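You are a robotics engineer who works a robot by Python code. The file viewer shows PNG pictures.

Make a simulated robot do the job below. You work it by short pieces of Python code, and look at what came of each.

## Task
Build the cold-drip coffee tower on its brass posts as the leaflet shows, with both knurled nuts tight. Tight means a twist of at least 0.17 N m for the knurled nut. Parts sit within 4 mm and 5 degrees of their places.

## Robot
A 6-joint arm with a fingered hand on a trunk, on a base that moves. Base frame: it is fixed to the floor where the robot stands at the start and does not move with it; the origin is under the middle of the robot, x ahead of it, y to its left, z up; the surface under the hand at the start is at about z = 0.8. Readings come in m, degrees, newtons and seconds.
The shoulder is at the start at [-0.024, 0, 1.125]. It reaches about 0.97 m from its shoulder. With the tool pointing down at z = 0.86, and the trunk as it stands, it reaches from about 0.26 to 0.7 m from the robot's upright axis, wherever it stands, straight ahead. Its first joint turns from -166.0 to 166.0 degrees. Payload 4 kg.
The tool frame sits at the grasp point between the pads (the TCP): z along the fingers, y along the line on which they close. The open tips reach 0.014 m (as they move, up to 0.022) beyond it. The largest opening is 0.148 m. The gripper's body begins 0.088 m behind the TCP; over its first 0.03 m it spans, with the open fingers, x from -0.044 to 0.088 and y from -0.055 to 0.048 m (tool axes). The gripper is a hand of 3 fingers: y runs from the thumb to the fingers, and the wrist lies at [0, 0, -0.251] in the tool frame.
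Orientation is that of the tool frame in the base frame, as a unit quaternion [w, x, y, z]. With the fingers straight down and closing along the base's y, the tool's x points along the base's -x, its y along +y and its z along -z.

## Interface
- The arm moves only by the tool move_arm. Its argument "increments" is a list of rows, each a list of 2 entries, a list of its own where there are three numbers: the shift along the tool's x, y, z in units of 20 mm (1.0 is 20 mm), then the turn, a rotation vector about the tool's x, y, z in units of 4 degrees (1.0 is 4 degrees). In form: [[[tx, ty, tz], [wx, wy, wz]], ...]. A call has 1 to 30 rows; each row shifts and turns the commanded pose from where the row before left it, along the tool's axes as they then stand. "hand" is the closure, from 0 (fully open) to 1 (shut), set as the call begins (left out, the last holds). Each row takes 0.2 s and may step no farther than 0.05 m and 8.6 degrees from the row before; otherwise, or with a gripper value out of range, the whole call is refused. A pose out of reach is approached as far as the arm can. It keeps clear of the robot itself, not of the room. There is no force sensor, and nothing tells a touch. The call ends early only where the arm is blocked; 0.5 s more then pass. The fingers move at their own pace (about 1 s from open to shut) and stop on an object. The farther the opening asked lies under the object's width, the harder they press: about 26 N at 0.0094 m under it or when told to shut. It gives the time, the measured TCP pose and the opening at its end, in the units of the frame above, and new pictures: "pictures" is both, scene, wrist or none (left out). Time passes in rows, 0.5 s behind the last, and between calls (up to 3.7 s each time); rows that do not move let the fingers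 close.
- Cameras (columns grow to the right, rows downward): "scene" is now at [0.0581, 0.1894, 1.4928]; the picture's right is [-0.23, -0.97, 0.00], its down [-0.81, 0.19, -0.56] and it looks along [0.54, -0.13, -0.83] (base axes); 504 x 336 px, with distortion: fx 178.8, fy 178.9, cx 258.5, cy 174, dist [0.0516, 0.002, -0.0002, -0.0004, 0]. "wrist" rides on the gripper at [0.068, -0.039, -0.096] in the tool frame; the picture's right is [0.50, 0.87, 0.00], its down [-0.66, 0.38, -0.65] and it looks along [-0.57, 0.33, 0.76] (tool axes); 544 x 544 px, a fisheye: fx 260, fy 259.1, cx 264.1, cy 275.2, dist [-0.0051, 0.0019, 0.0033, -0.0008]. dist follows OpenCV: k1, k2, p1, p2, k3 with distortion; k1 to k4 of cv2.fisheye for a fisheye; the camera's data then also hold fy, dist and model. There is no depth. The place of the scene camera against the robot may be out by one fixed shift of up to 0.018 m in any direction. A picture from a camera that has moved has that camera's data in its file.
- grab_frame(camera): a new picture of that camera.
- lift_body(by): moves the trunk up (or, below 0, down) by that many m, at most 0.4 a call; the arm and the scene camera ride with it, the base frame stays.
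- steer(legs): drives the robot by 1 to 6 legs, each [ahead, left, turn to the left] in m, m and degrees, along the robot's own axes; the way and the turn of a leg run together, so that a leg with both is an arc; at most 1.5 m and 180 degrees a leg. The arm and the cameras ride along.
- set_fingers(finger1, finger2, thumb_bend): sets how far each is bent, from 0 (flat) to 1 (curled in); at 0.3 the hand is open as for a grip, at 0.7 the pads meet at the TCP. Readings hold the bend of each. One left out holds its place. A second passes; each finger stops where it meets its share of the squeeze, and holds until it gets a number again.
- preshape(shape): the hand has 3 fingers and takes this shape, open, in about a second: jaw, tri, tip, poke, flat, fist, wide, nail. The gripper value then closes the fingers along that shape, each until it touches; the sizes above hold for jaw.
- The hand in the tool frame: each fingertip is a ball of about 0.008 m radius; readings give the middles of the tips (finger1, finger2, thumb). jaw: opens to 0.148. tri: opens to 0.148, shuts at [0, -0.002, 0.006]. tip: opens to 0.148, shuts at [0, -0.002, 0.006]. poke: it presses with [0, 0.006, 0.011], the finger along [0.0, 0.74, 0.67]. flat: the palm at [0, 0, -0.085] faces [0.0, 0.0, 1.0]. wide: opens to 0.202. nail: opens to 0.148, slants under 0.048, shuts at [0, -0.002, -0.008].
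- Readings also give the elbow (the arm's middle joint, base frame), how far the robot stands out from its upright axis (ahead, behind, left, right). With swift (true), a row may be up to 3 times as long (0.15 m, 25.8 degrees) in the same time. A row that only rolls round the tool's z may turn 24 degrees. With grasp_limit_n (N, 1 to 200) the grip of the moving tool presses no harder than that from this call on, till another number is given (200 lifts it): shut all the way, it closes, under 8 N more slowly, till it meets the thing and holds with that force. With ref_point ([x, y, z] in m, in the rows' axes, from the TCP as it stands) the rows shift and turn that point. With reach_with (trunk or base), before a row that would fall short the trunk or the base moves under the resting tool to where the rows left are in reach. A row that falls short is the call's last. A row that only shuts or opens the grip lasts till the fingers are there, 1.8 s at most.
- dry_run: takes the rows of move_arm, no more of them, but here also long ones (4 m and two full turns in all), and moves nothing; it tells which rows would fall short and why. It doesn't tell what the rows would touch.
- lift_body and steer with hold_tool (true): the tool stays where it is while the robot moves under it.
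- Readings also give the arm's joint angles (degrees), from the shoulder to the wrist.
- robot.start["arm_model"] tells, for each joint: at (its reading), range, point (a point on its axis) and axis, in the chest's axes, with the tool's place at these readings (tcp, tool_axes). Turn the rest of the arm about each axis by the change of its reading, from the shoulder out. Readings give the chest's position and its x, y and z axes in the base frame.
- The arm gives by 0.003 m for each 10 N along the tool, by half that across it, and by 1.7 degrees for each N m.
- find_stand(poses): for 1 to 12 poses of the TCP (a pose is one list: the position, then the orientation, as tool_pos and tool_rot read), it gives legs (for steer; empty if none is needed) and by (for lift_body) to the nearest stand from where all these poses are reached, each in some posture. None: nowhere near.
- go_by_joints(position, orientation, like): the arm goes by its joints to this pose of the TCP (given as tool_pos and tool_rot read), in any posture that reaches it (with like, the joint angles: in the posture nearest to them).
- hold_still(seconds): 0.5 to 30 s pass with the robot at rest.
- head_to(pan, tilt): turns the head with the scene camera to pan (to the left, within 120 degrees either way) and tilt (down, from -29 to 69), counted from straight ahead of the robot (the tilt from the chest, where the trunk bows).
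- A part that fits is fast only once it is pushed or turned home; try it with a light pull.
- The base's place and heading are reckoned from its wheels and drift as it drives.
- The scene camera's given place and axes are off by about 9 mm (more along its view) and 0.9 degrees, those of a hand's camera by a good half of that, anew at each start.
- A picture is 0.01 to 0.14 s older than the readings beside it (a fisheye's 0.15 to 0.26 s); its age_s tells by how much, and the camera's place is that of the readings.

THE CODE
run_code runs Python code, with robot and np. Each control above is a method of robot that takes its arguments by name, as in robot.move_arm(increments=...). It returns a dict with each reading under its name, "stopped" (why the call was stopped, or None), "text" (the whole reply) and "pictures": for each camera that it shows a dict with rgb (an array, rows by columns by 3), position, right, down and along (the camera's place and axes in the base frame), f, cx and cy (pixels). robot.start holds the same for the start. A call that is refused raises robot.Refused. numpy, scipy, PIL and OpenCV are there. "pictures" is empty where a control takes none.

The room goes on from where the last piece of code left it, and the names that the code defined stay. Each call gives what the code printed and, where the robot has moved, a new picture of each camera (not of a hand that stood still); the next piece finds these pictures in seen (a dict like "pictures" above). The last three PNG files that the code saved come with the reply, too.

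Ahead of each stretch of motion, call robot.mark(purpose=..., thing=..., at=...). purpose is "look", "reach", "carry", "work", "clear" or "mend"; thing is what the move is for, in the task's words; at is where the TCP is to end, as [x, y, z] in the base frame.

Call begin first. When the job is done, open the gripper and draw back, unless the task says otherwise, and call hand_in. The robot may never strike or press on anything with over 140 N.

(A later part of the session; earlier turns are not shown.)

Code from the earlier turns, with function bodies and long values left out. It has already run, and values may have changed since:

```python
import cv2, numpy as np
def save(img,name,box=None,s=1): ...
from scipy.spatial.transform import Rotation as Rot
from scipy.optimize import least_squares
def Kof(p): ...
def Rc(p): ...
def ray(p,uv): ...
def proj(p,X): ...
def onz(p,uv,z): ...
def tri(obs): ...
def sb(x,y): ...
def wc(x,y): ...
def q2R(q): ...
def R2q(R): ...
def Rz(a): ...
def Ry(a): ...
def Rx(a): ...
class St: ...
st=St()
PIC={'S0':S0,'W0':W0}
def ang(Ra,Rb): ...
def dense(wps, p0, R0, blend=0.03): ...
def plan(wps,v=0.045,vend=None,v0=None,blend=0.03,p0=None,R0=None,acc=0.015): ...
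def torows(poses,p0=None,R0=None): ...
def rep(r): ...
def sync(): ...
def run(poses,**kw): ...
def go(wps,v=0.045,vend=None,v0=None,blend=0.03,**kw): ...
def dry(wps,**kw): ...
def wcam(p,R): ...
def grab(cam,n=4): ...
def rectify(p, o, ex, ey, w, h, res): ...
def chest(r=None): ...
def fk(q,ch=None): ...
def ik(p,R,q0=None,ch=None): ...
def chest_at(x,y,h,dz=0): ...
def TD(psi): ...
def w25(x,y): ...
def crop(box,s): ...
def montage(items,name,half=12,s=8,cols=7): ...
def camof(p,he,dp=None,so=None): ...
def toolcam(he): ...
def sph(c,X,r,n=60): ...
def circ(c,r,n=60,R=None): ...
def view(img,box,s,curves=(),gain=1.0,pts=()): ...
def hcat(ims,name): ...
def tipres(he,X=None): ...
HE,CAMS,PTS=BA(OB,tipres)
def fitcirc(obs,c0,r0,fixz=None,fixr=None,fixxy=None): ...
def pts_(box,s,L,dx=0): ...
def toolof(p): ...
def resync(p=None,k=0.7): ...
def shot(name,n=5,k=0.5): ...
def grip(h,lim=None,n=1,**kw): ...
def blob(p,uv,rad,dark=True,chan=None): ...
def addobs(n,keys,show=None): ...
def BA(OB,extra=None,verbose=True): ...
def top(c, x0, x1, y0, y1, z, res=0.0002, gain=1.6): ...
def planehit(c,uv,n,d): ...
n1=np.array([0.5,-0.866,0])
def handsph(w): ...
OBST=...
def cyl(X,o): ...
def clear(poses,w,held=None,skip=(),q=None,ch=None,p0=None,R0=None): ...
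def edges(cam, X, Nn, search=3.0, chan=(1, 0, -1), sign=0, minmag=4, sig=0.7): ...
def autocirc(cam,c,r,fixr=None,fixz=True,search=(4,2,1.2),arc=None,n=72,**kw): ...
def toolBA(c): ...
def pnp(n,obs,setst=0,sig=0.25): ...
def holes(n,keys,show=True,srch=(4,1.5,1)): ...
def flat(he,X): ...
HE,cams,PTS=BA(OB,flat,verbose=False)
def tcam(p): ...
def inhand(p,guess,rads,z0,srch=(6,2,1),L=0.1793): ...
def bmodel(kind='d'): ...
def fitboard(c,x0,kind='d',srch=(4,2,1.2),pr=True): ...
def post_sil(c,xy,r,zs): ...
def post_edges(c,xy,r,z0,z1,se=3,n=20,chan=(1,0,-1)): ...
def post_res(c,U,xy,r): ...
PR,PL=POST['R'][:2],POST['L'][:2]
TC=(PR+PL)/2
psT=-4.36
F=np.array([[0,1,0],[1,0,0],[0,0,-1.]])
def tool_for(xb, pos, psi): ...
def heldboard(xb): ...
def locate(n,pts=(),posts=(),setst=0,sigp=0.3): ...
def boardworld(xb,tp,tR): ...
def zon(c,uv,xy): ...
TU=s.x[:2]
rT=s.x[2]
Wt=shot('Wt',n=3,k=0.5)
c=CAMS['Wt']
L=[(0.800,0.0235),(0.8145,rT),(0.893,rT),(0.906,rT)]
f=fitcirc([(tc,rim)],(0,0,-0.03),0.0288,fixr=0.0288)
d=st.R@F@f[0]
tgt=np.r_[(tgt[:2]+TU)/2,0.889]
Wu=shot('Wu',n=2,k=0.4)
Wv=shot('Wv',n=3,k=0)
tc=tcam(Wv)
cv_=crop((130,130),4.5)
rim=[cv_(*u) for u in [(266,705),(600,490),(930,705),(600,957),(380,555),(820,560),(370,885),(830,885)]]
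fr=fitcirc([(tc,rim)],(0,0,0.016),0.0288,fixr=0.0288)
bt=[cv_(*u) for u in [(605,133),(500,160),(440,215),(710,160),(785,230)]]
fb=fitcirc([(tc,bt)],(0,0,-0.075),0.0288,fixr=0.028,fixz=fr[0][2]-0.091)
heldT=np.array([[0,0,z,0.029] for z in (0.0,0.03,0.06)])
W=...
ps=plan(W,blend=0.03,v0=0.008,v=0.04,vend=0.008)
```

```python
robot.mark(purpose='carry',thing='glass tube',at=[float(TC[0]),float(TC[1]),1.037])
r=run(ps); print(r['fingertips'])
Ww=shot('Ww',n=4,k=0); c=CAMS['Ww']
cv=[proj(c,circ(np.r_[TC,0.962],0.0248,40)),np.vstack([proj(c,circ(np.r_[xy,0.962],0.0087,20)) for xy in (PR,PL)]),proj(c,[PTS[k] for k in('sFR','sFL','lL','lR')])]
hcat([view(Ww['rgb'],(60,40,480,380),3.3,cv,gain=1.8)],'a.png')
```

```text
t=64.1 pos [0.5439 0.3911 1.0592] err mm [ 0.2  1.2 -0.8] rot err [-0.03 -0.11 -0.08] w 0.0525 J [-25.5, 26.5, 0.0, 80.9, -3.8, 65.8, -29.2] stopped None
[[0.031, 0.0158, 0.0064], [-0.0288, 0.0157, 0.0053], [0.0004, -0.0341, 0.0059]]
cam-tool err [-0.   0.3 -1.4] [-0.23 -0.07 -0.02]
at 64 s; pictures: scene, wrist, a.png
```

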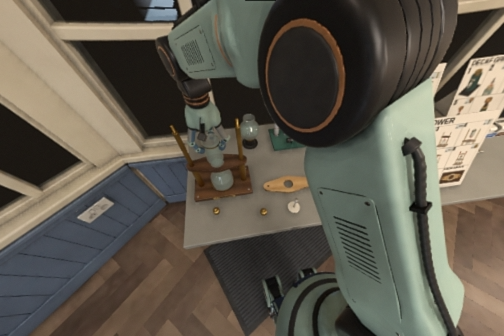

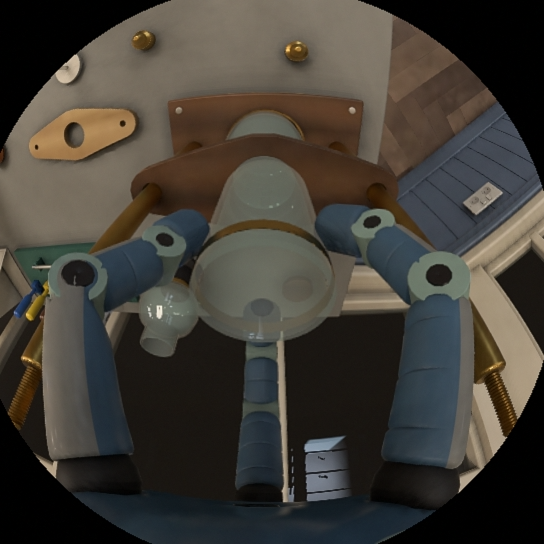

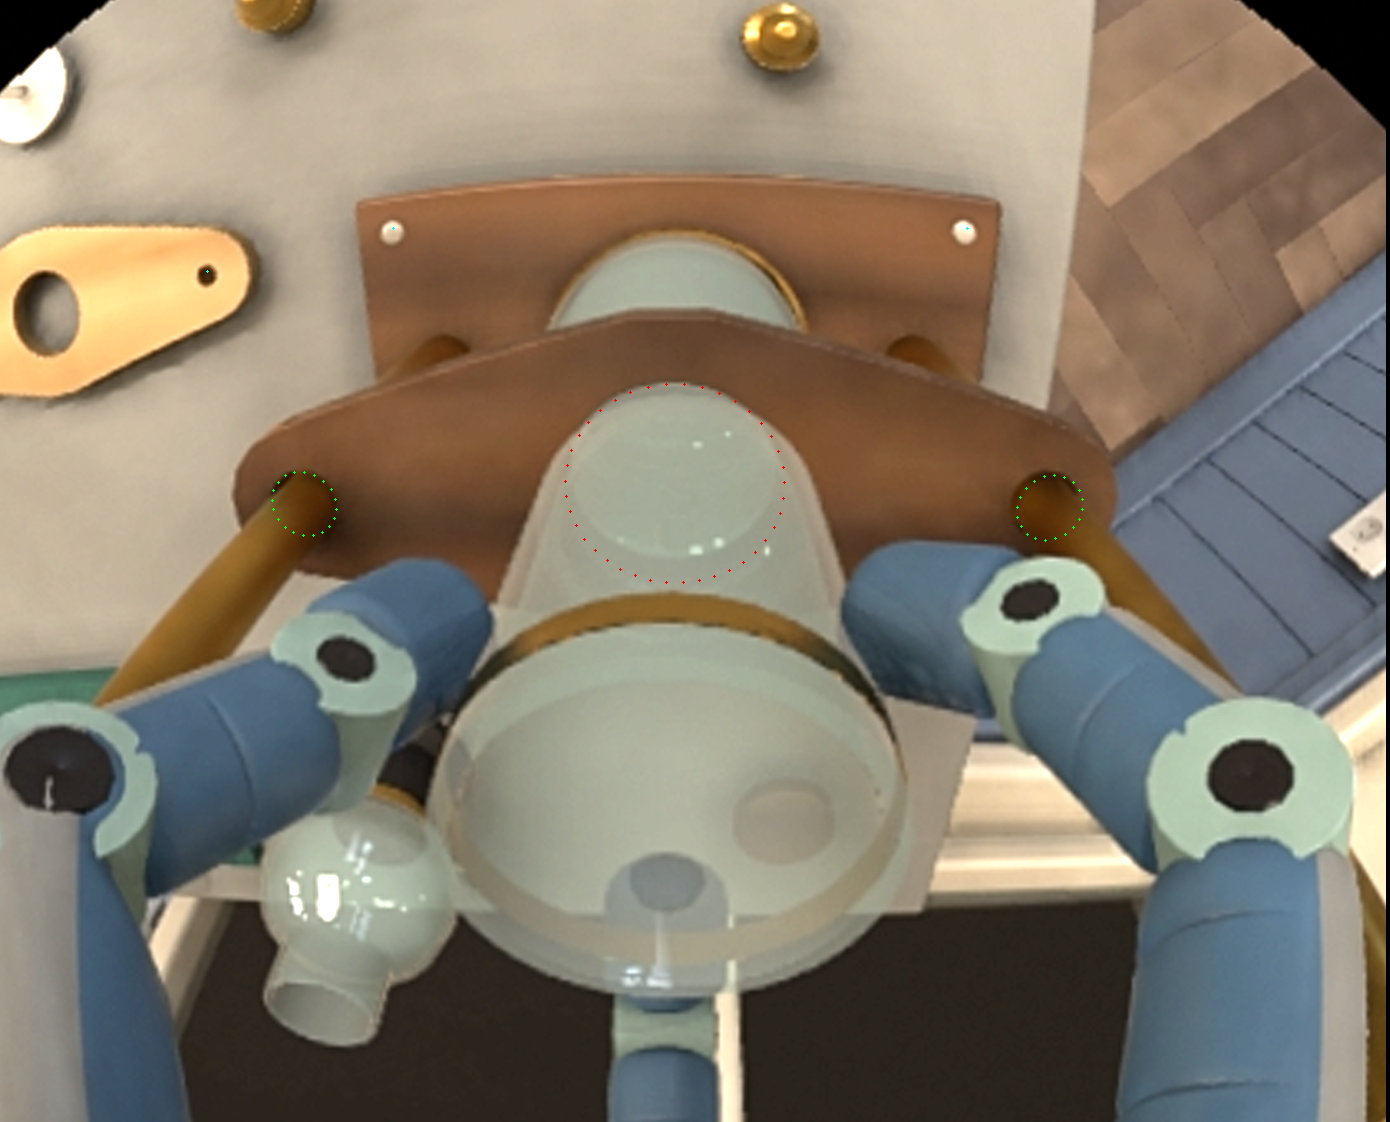

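```python
def refpts(n,keys):
    c=CAMS[n]; o=[]
    for k in keys:
        uv=proj(c,PTS[k]); D=np.linalg.norm(PTS[k]-c['position']); rad={'l':0.005,'s':0.0042}[k[0]]/D*260
        u=blob(PIC[n],uv,rad,dark=k[0]!='s',chan=(0,0,1) if k[0]=='s' else (1,0,0)); o.append((k,u)); print(k,(u-uv).round(1),end=' ')
    return o
tp,tR,E=locate('Ww',refpts('Ww',['sFR','sFL','lL','lR']),[(PR,0.0075,0.975,1.02),(PR,0.0075,1.1,1.115),(PL,0.0075,1.1,1.115)])
c=CAMS['Ww']
def outline(psi=psT,c=TC,z=0.962,R0=0.039,R1=0.02):
    a=np.degrees(np.arcsin((R0-R1)/0.08965)); P_=[];N_=[]
    for sx in (1,-1):
        for sy in (1,-1):
            n=np.array([sx*np.cos(np.radians(a)),sy*np.sin(np.radians(a))])
            for t in np.linspace(0.1,0.9,9): P_.append(n*R0*(1-t)+t*(n*R1+[0,sy*0.08965])); N_.append(n)
    for sy in (1,-1):
        for t in np.radians(np.linspace(20,160,9)): n=np.array([np.cos(t),sy*np.sin(t)]); P_.append(n*R1+[0,sy*0.08965]); N_.append(n)
    return np.c_[P_,np.zeros(len(P_))]@Rz(psi).T+np.r_[c,z]
hcat([view(Ww['rgb'],(120,120,410,350),4.6,[proj(c,outline()),proj(c,circ(np.r_[TC,0.962],0.0248,40))],gain=2.0)],'a.png')
hcat([view(Wv['rgb'],(215,145,315,245),7,gain=2.0),view(Ww['rgb'],(215,145,315,245),7,gain=2.0)],'b.png')
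```

```text
sFR [-0.6  1. ] sFL [-1.   0.8] lL [-0.4  1. ] lR [-0.2  1. ] loc Ww [-0.1 -0.1  0.2] [ 0.14  0.18 -0.05] cost 14.4 [34, 20, 4] tool [0.5432 0.3903 1.0585] -cmd [-0.5  0.3 -1.5] [-0.09  0.11 -0.08]
at 64 s; pictures: a.png, b.png
```

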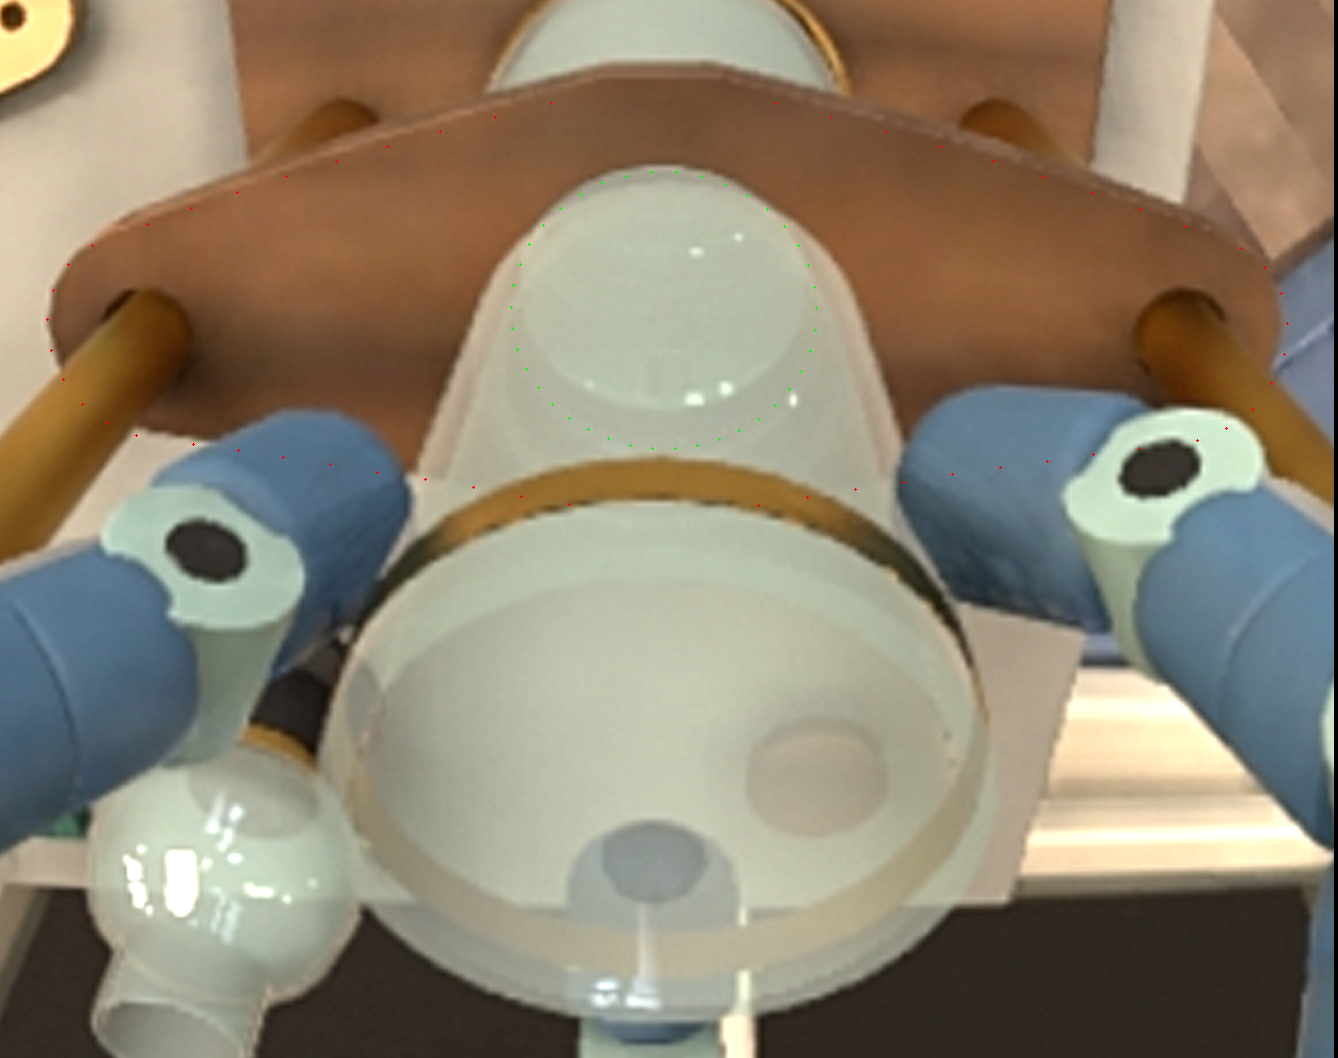

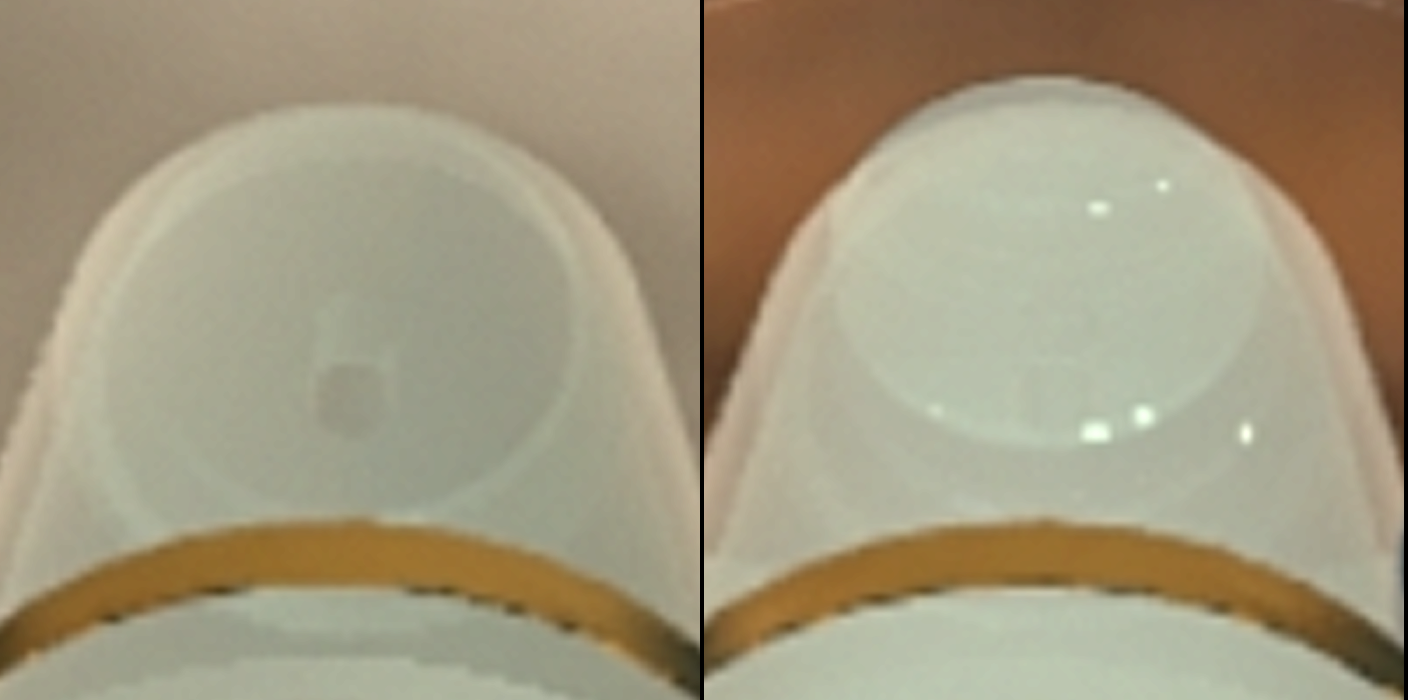

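```python
st.p=tp.copy(); st.R=Rot.from_matrix([tR,st.R]).mean().as_matrix()
p1=np.array([0.5429,0.3896,1.055]); p2=p1.copy(); p2[2]=1.035
r=go([(p1,TD(56)),(p2,TD(56))],v=0.005,v0=0.003,vend=0.003,blend=0.002); print(r['fingertips'])
Wx=shot('Wx',n=3,k=0)
tp,tR,E=locate('Wx',refpts('Wx',['sFR','sFL','lL','lR']),[(PR,0.0075,0.975,1.0)])
hcat([view(Wx['rgb'],(120,110,410,350),4.6,gain=2.0)],'a.png')
```

```text
t=65.4 pos [0.5445 0.3895 1.0363] err mm [ 1.6 -0.1  1.3] rot err [-0.07 -0.22 -0.3 ] w 0.0525 J [-25.4, 27.5, 0.0, 83.2, -3.9, 62.4, -29.0] stopped None
[[0.031, 0.0158, 0.0064], [-0.0288, 0.0157, 0.0053], [0.0004, -0.0341, 0.0059]]
cam-tool err [0.1 1.2 0.7] [-0.09 -0.14 -0.06]
sFR [ 1.  -1.1] sFL [ 0.6 -0.9] lL [ 0.9 -1. ] lR [ 0.6 -0.9] loc Wx [ 0.5 -1.2  0.9] [ 0.01 -0.09 -0.03] cost 2.8 [34] tool [0.5437 0.3896 1.0368] -cmd [ 0.8 -0.   1.8] [-0.08 -0.23 -0.09]
at 65 s; pictures: scene, wrist, a.png
```

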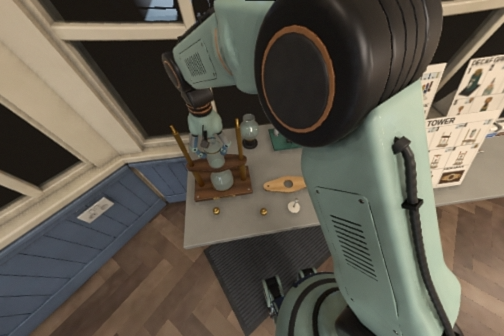

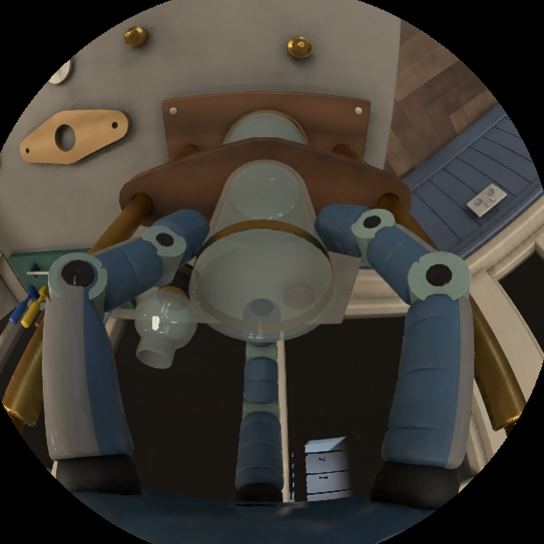

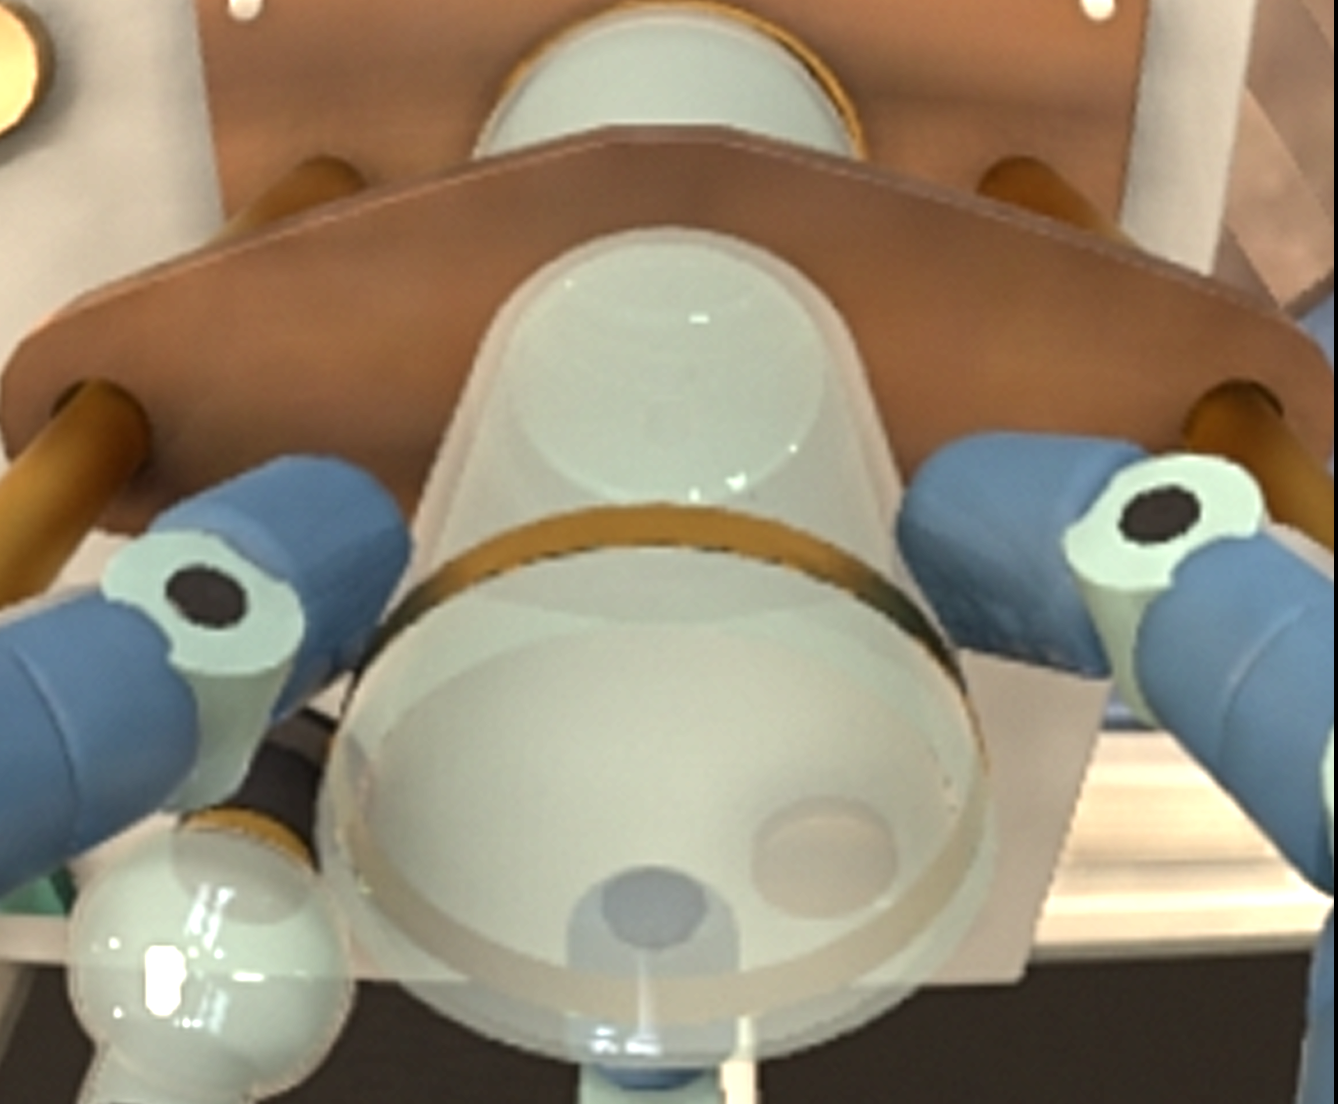

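```python
robot.mark(purpose='clear',thing='glass tube',at=[0.43,0.39,1.09])
r=run([(st.p+[0,0,0.001],st.R)]*3,hand=0.4); print(r['fingertips'])
Wy=shot('Wy',n=3,k=0.3)
hcat([view(Wy['rgb'],(120,110,410,350),3,gain=2.0)],'a.png')
C=CAMS
hcat([view(C['W5c']['rgb'],(0,165,75,245),8,gain=1.3),view(C['W4']['rgb'],(35,140,105,200),8,gain=1.3)],'b.png')
hcat([view(C['W3']['rgb'],(300,85,360,145),10,gain=1.2),view(C['W2']['rgb'],(470,110,530,175),10,gain=1.3)],'c.png')
```

```text
t=66.5 pos [0.5442 0.3908 1.0365] err mm [1.3 1.2 0.5] rot err [-0.03 -0.11 -0.08] w 0.0884 J [-25.4, 27.4, 0.0, 83.2, -3.9, 62.4, -29.0] stopped None
[[0.0448, 0.0258, 0.0069], [-0.0455, 0.0263, 0.006], [-0.0002, -0.0519, 0.0064]]
resync [-0.1  0.4  0.7] [-0.07 -0.13 -0.09]
at 66 s; pictures: scene, wrist, a.png, b.png, c.png
```

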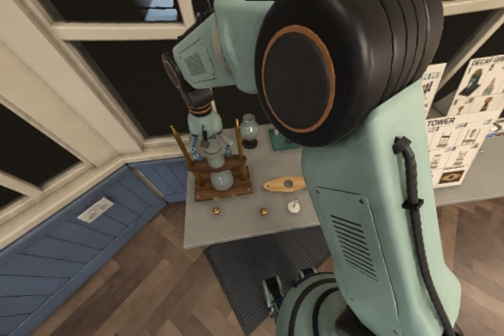

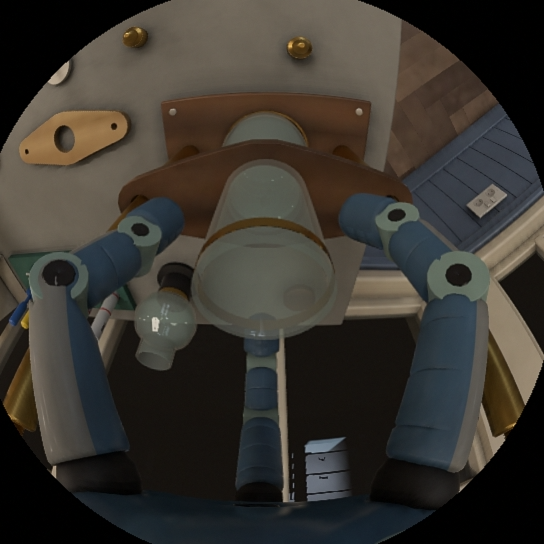

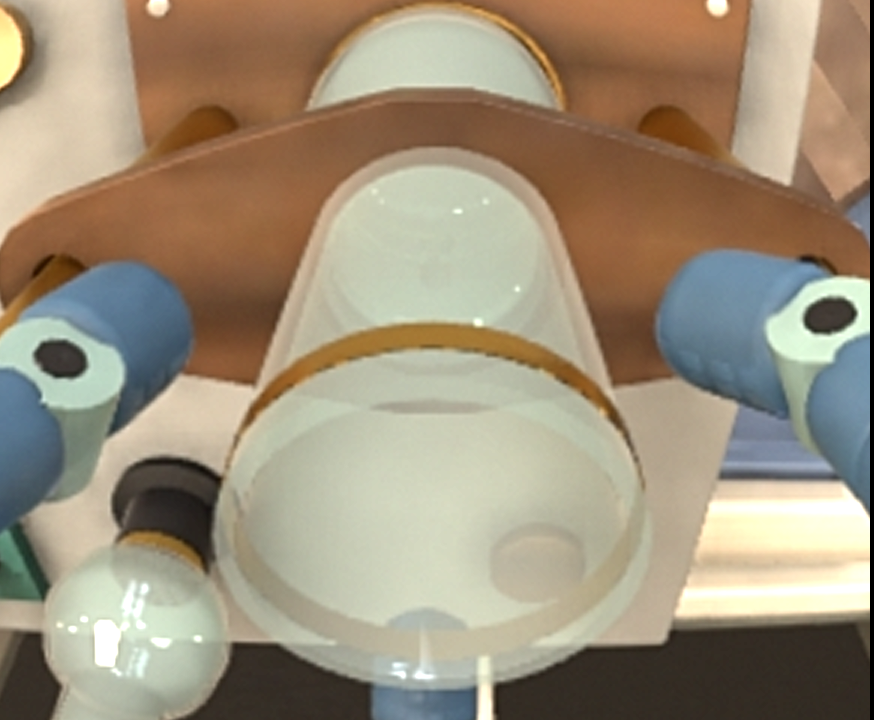

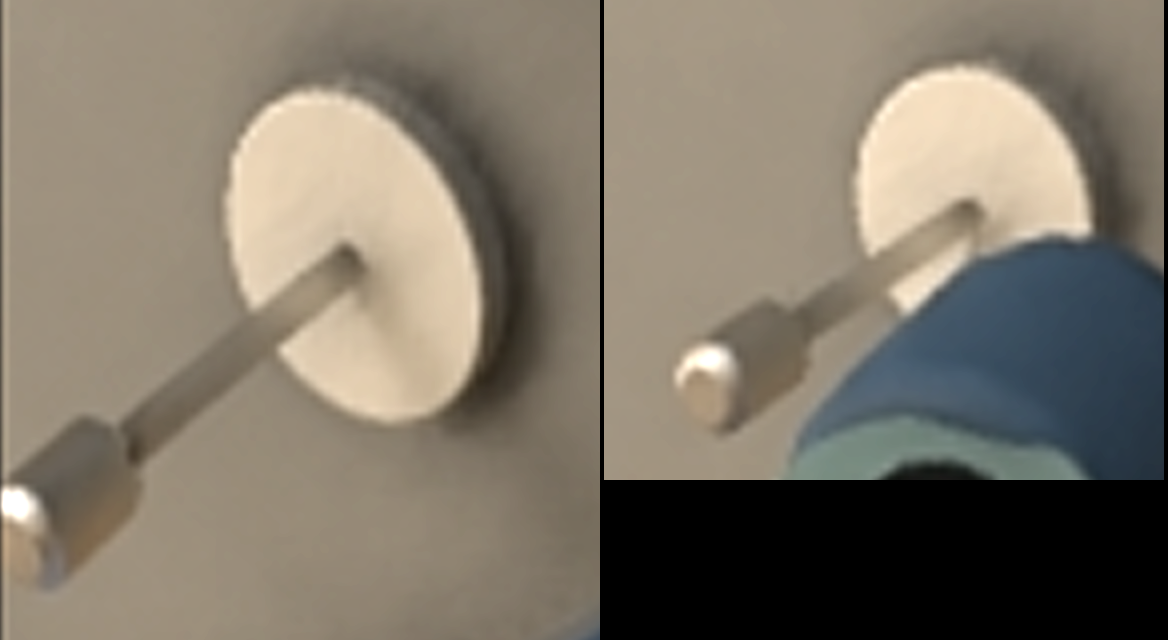

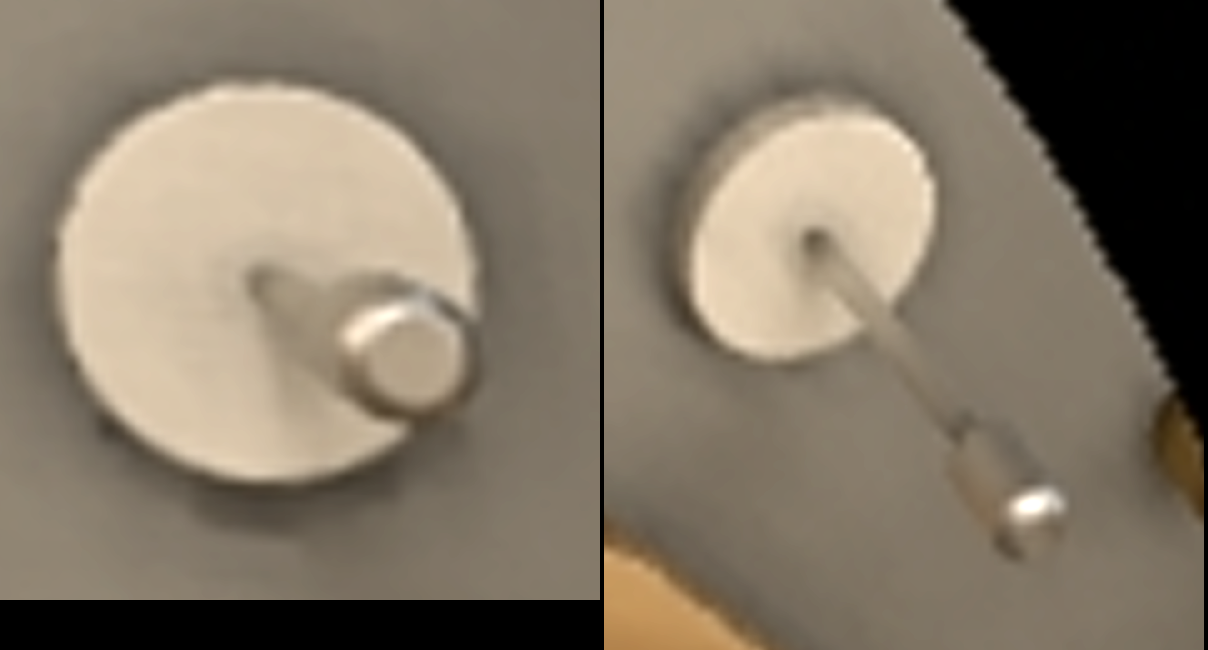

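```python
c5=crop((0,165),8);c4=crop((35,140),8);c3=crop((300,85),10);c2=crop((470,110),10)
X,res=tri([(C['W5c'],c5(349,260)),(C['W4'],c4(968-604,212)),(C['W3'],c3(265,283)),(C['W2'],c2(814-604,238))]); print('disc top',X,res)
FI=X[:2]
o=autocirc(C['W3'],X,0.023,chan=(1,1,1),sign=-1,search=(3,1.5),arc=(60,330)); print(o[:3])
print('knob top',zon(C['W5c'],c5(22,548),FI),zon(C['W4'],c4(705-604,395),FI),'knob bottom',zon(C['W5c'],c5(112,465),FI),zon(C['W4'],c4(785-604,340),FI))
U=np.array([c5(50,447),c5(115,525)]); s=least_squares(lambda r:post_res(C['W5c'],U,FI,r[0]),[0.006]); print('knob r',s.x)
c=CAMS['Wy']; cy=crop((120,110),3)
print('tube rim',fitcirc([(c,[cy(*u) for u in [(215,520),(435,378),(652,520),(435,690),(290,420),(585,425),(285,645),(585,645)]])],np.r_[TC,1.053],0.0288,fixr=0.0288))
tc=tcam(Wv); print('bore',fitcirc([(tc,[cv_(*u) for u in [(600,522),(400,572),(800,580),(315,670),(885,680)]])],(0.0007,-0.0002,0.0168),0.0255,fixz=0.0168,fixxy=(0.0007,-0.0002)))
print('floor',zon(tc,crop((215,145),7)(350,402),(0.0003,0.0005)))
F1=np.array([0.866,0.5,0]);tcm=toolcam(HE)
for uv in [(471,276),(447,202),(439,275.5),(374,222.5)]:
    Xx=planehit(tcm,uv,n1,0.0095); print(uv,'r',round(Xx@F1,4),'z',round(Xx[2],4))
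```

```text
disc top [0.3633 0.1278 0.8073] [array([-0.4, -0.2]), array([-0. , -0.3]), array([0.3, 0.2]), array([-0.3,  0.2])]
(array([0.3631, 0.128 , 0.8073]), 0.0243, 0.21)
knob top [0.3646 0.1281 0.8724] [0.3641 0.128  0.873 ] knob bottom [0.3646 0.1281 0.8557] [0.3644 0.1281 0.855 ]
knob r [0.0062]
tube rim (array([0.5422, 0.3909, 1.0525]), 0.0288, 0.51)
bore (array([ 0.0007, -0.0002,  0.0168]), 0.0261, 0.49)
floor [ 0.0003  0.0005 -0.0704]
(471, 276) r 0.0658 z -0.0488
(447, 202) r 0.0768 z -0.0182
(439, 275.5) r 0.0583 z -0.0444
(374, 222.5) r 0.0502 z -0.0126
at 66 s; pictures: none, as the robot has not moved
```

```python
FI=np.array([0.3633,0.1279]); TT=np.array([0.5425,0.3903])
OBST['tube']=(TT,0.96,1.053,0.029); OBST['filter']=(FI,0.8,0.8725,0.007)
W1_=[(st.p+[0,0,0.052],None),((0.45,0.392,1.088),None)]
ps1=plan(W1_,blend=0.02,v0=0.01,v=0.035,vend=0.03); q=clear(ps1,0.09)
W2_=[((0.42,0.36,1.07),None),((0.37,0.17,0.95),None),((FI[0],FI[1],0.92),None),((FI[0],FI[1],0.90),TD(56))]
ps2=plan(W2_,blend=0.03,v0=0.025,v=0.042,vend=0.008,p0=ps1[-1][0],R0=ps1[-1][1]); clear(ps2,0.07,q=q,p0=ps1[-1][0],R0=ps1[-1][1])
print(robot.dry_run(increments=torows(ps1+ps2+[(np.r_[FI,0.875],TD(56))]))['text'])
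```

```text
5 rows; clear {'postR': (0.026, 0, 24), 'postL': (0.027, 0, 4), 'tube': (0.015, 0, 9)} ik 0.0 qend [-31.  13.   0.  98.  -4.  62. -23.] J7 -29.0 -23.0 J6min 62.0
10 rows; clear {'postR': (0.036, 2, 14), 'tube': (0.027, 0, 19), 'filter': (0.035, 9, 9)} ik 0.0 qend [  5.  15.   0. 136.   2.  21. -63.] J7 -63.0 -24.0 J6min 21.0
every row is in reach
fingertips at the last pose, as now bent (base frame): [[0.342, 0.174, 0.869], [0.416, 0.124, 0.87], [0.335, 0.084, 0.87]]
at 66 s; pictures: scene, wrist
```

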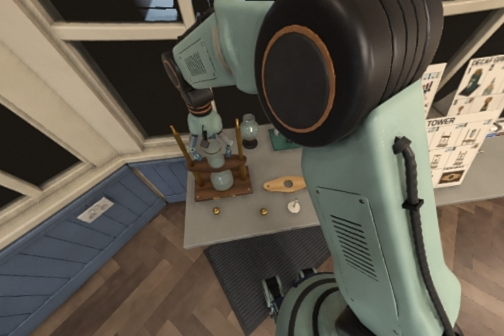

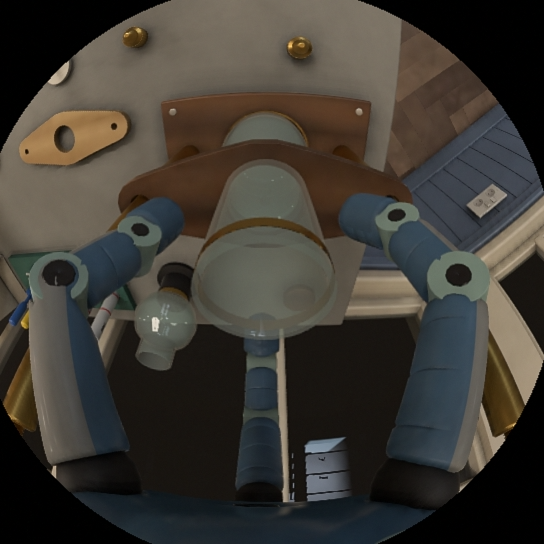

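```python
robot.mark(purpose='clear',thing='glass tube',at=[0.45,0.392,1.088])
r=run(ps1)
robot.mark(purpose='reach',thing='filter',at=[float(FI[0]),float(FI[1]),0.875])
r=run(ps2,hand=0.74); print(r['fingertips'])
Wz=shot('Wz',n=3,k=0.5); c=CAMS['Wz']
hcat([view(Wz['rgb'],(160,120,370,340),5,[proj(c,circ(np.r_[FI,0.8073],0.0243,40)),proj(c,circ(np.r_[FI,0.8725],0.006,20))],gain=1.4)],'a.png')
```

```text
t=68.1 pos [0.4501 0.3923 1.0884] err mm [0.1 0.3 0.4] rot err [-0.05 -0.18 -0.16] w 0.0888 J [-31.0, 12.8, 0.0, 98.4, -4.7, 62.2, -23.1] stopped None
t=70.6 pos [0.3631 0.1265 0.8998] err mm [-0.2 -1.4 -0.2] rot err [-0.18 -0.19 -0.08] w 0.0373 J [5.4, 14.7, 0.0, 136.0, 1.8, 21.5, -63.0] stopped None
[[0.0234, 0.013, 0.006], [-0.0239, 0.0139, 0.0059], [0.0002, -0.0275, 0.006]]
resync [ 0.5 -1.5 -0. ] [-0.12 -0.1  -0.04]
at 71 s; pictures: scene, wrist, a.png
```

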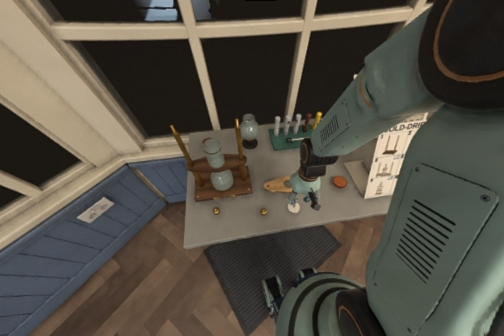

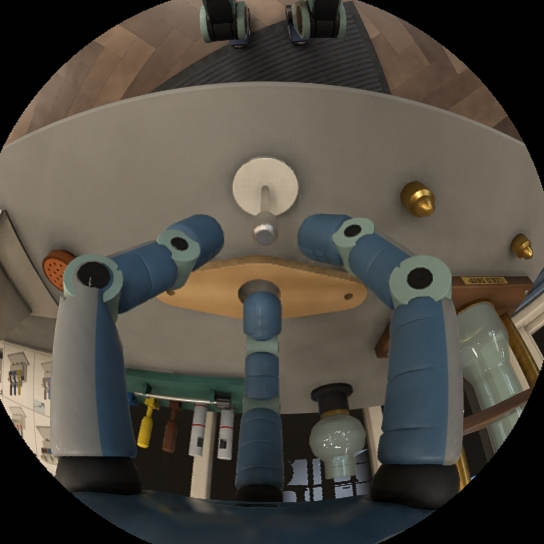

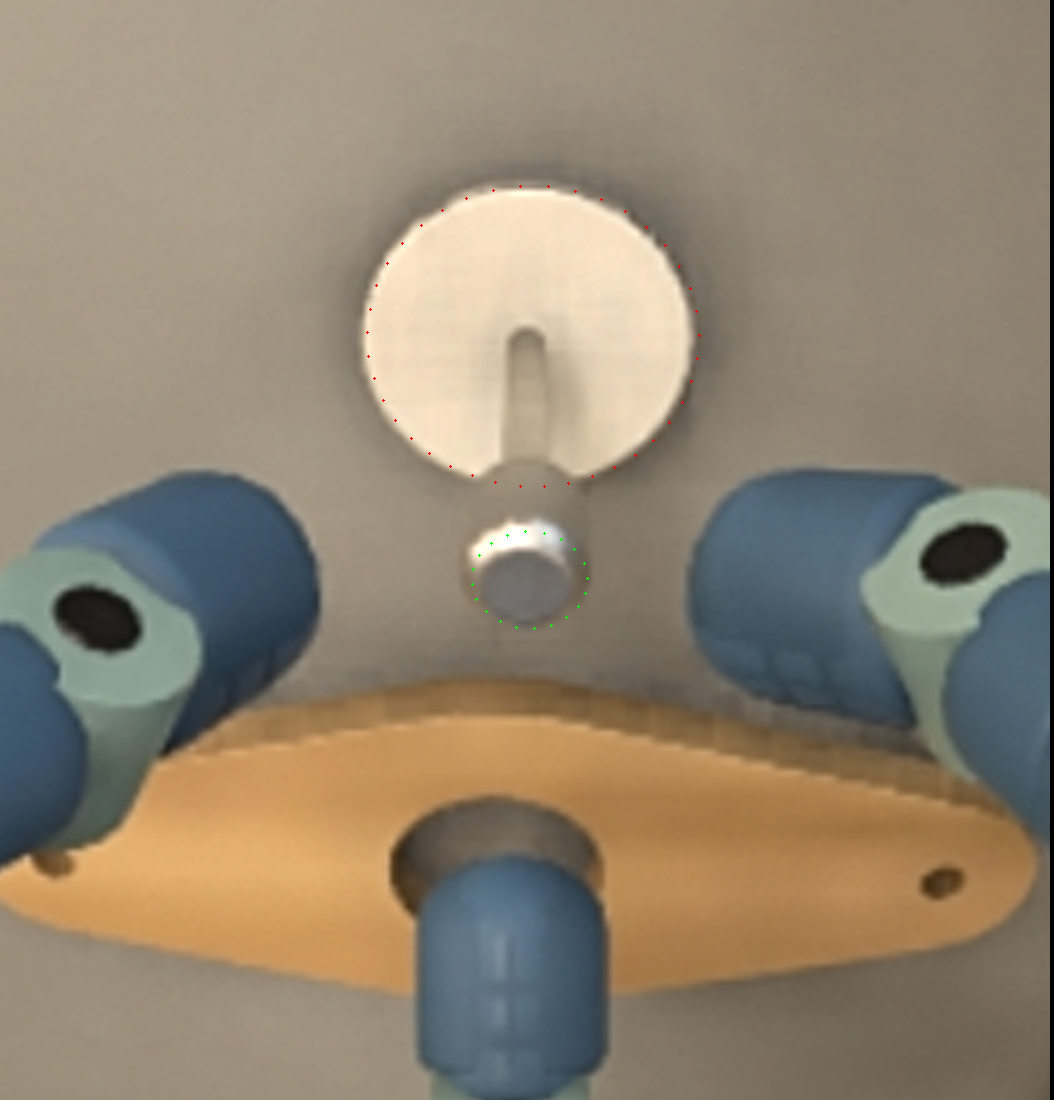

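```python
tc=tcam(Wz); cz=crop((160,120),5)
o=autocirc(tc,onz(tc,cz(528,338),-0.0925),0.0243,chan=(1,1,1),sign=-1,search=(3,1.5),arc=(20,280)); print(o[:3])
f=fitcirc([(tc,o[3])],o[0],0.0243,fixr=0.0243); print(f, onz(tc,cz(525,587),f[0][2]+0.0652))
tp,tR,E=locate('Wz',[('lL',np.array(cz(942,882))),('ft',np.array(cz(525,587))),(np.r_[FI,0.8073],proj(tc,o[0]))],setst=0.8)
tgt=np.r_[FI,0.8737]
r=go([(tgt+[0,0,0.012],TD(56)),(tgt,TD(56))],v=0.01,vend=0.005,blend=0.006)
WA=shot('WA',n=2,k=0.3)
hcat([view(WA['rgb'],(180,140,350,340),4,gain=1.4)],'a.png')
r=grip(1.0,7,n=2)
WB=shot('WB',n=3,k=0)
hcat([view(WA['rgb'],(180,140,350,340),4,gain=1.4),view(WB['rgb'],(180,140,350,340),4,gain=1.4)],'a.png')
```

```text
(array([-0.0001,  0.0013, -0.0925]), 0.024, 0.16)
(array([ 0.0003,  0.0005, -0.0946]), 0.0243, 0.16) [ 0.0013 -0.0003 -0.0294]
loc Wz [-1.4  0.3 -0.1] [ 0.16 -0.25  0.01] cost 15.9 [] tool [0.3632 0.1269 0.9002] -cmd [-0.4 -0.3  0.2] [ 0.15 -0.21  0.03]
t=71.6 pos [0.3639 0.1286 0.8738] err mm [0.6 0.7 0.1] rot err [-0.18 -0.19 -0.08] w 0.0373 J [5.1, 18.9, 0.0, 136.3, 2.0, 17.1, -63.0] stopped None
resync [0.1 0.8 0.8] [-0.12 -0.08 -0.08]
t=73.3 pos [0.3638 0.1286 0.8738] err mm [ 0.5  0.5 -0.1] rot err [-0.14 -0.16 -0.05] w 0.0072 J [5.1, 18.9, 0.0, 136.4, 2.0, 17.0, -63.0] stopped None
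[0.67, 0.67, 0.68] [[0.0108, 0.0057, 0.0057], [-0.0115, 0.0067, 0.0061], [-0.0004, -0.0118, 0.0056]]
cam-tool err [-0.2  0.5  0.9] [-0.04  0.01 -0.07]
at 73 s; pictures: scene, wrist, a.png
```

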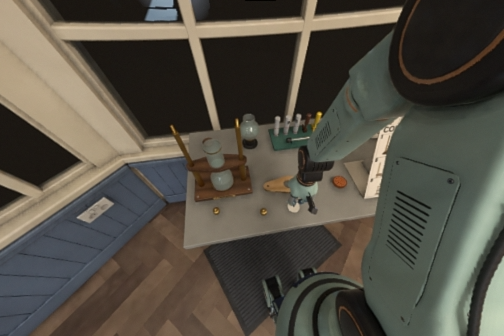

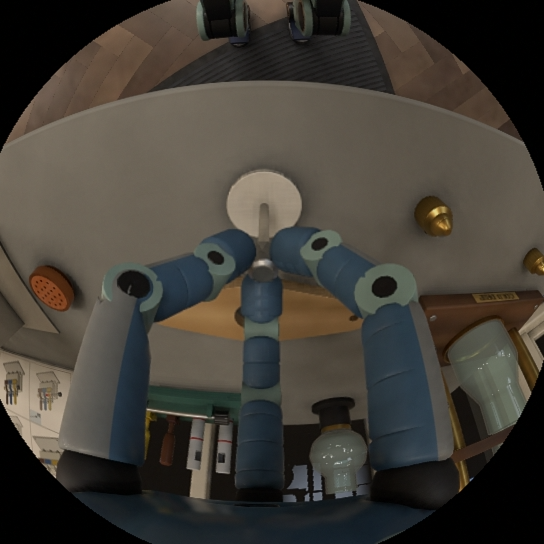

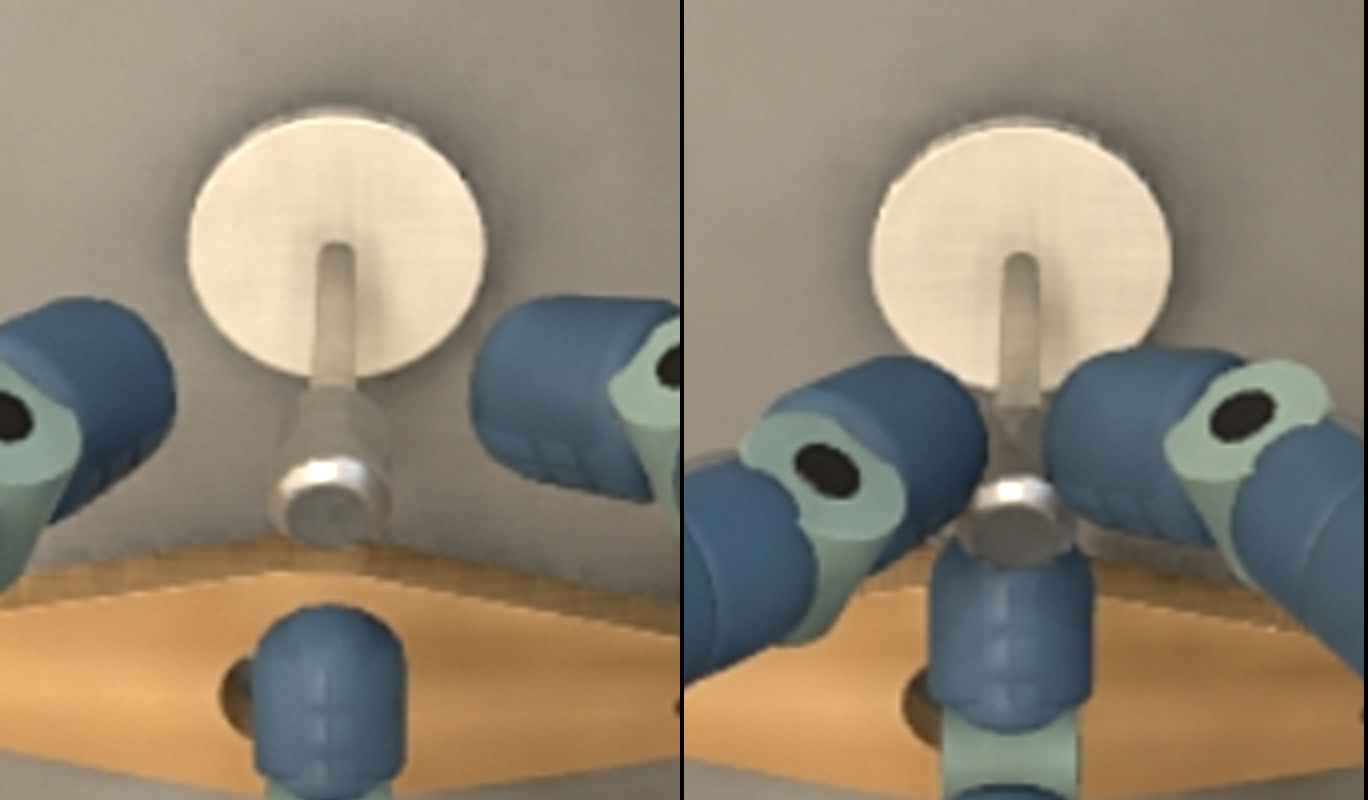

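```python
heldF=np.array([[0,0,0.06,0.02]]+[[0.02*np.cos(a),0.02*np.sin(a),0.07,0.005] for a in np.linspace(0,6.28,8)])
W=[(np.r_[FI,0.915],None),((0.44,0.31,1.14),None),((0.50,0.385,1.152),None),(np.r_[TT,1.15],None),(np.r_[TT,1.135],TD(56))]
ps=plan(W,blend=0.025,v0=0.007,v=0.036,vend=0.007); clear(ps,0.008,heldF,skip=('filter',))
robot.mark(purpose='carry',thing='filter',at=[float(TT[0]),float(TT[1]),1.065])
r=run(ps); print(r['fingertips'])
WC=shot('WC',n=4,k=0); c=CAMS['WC']
hcat([view(WC['rgb'],(170,110,360,320),6,[proj(c,circ(np.r_[TT,1.053],0.0288,40))],gain=1.5)],'a.png')
```

```text
16 rows; clear {'postR': (0.041, 11, 16), 'postL': (0.046, 15, 6), 'tube': (0.002, 15, 37)} ik 0.0 qend [-26.  23.   0.  74.  -3.  76. -30.] J7 -63.0 -29.0 J6min 19.0
t=76.9 pos [0.5415 0.3926 1.1334] err mm [-1.   2.3 -1.6] rot err [-0.26  0.32 -0.19] w 0.0079 J [-26.2, 23.8, 0.0, 72.9, -3.5, 76.9, -29.2] stopped None
[[0.0106, 0.0052, 0.0061], [-0.0113, 0.0054, 0.0062], [0.0, -0.011, 0.006]]
cam-tool err [-0.8  3.2 -1.1] [-0.26  0.38 -0.07]
at 77 s; pictures: scene, wrist, a.png
```

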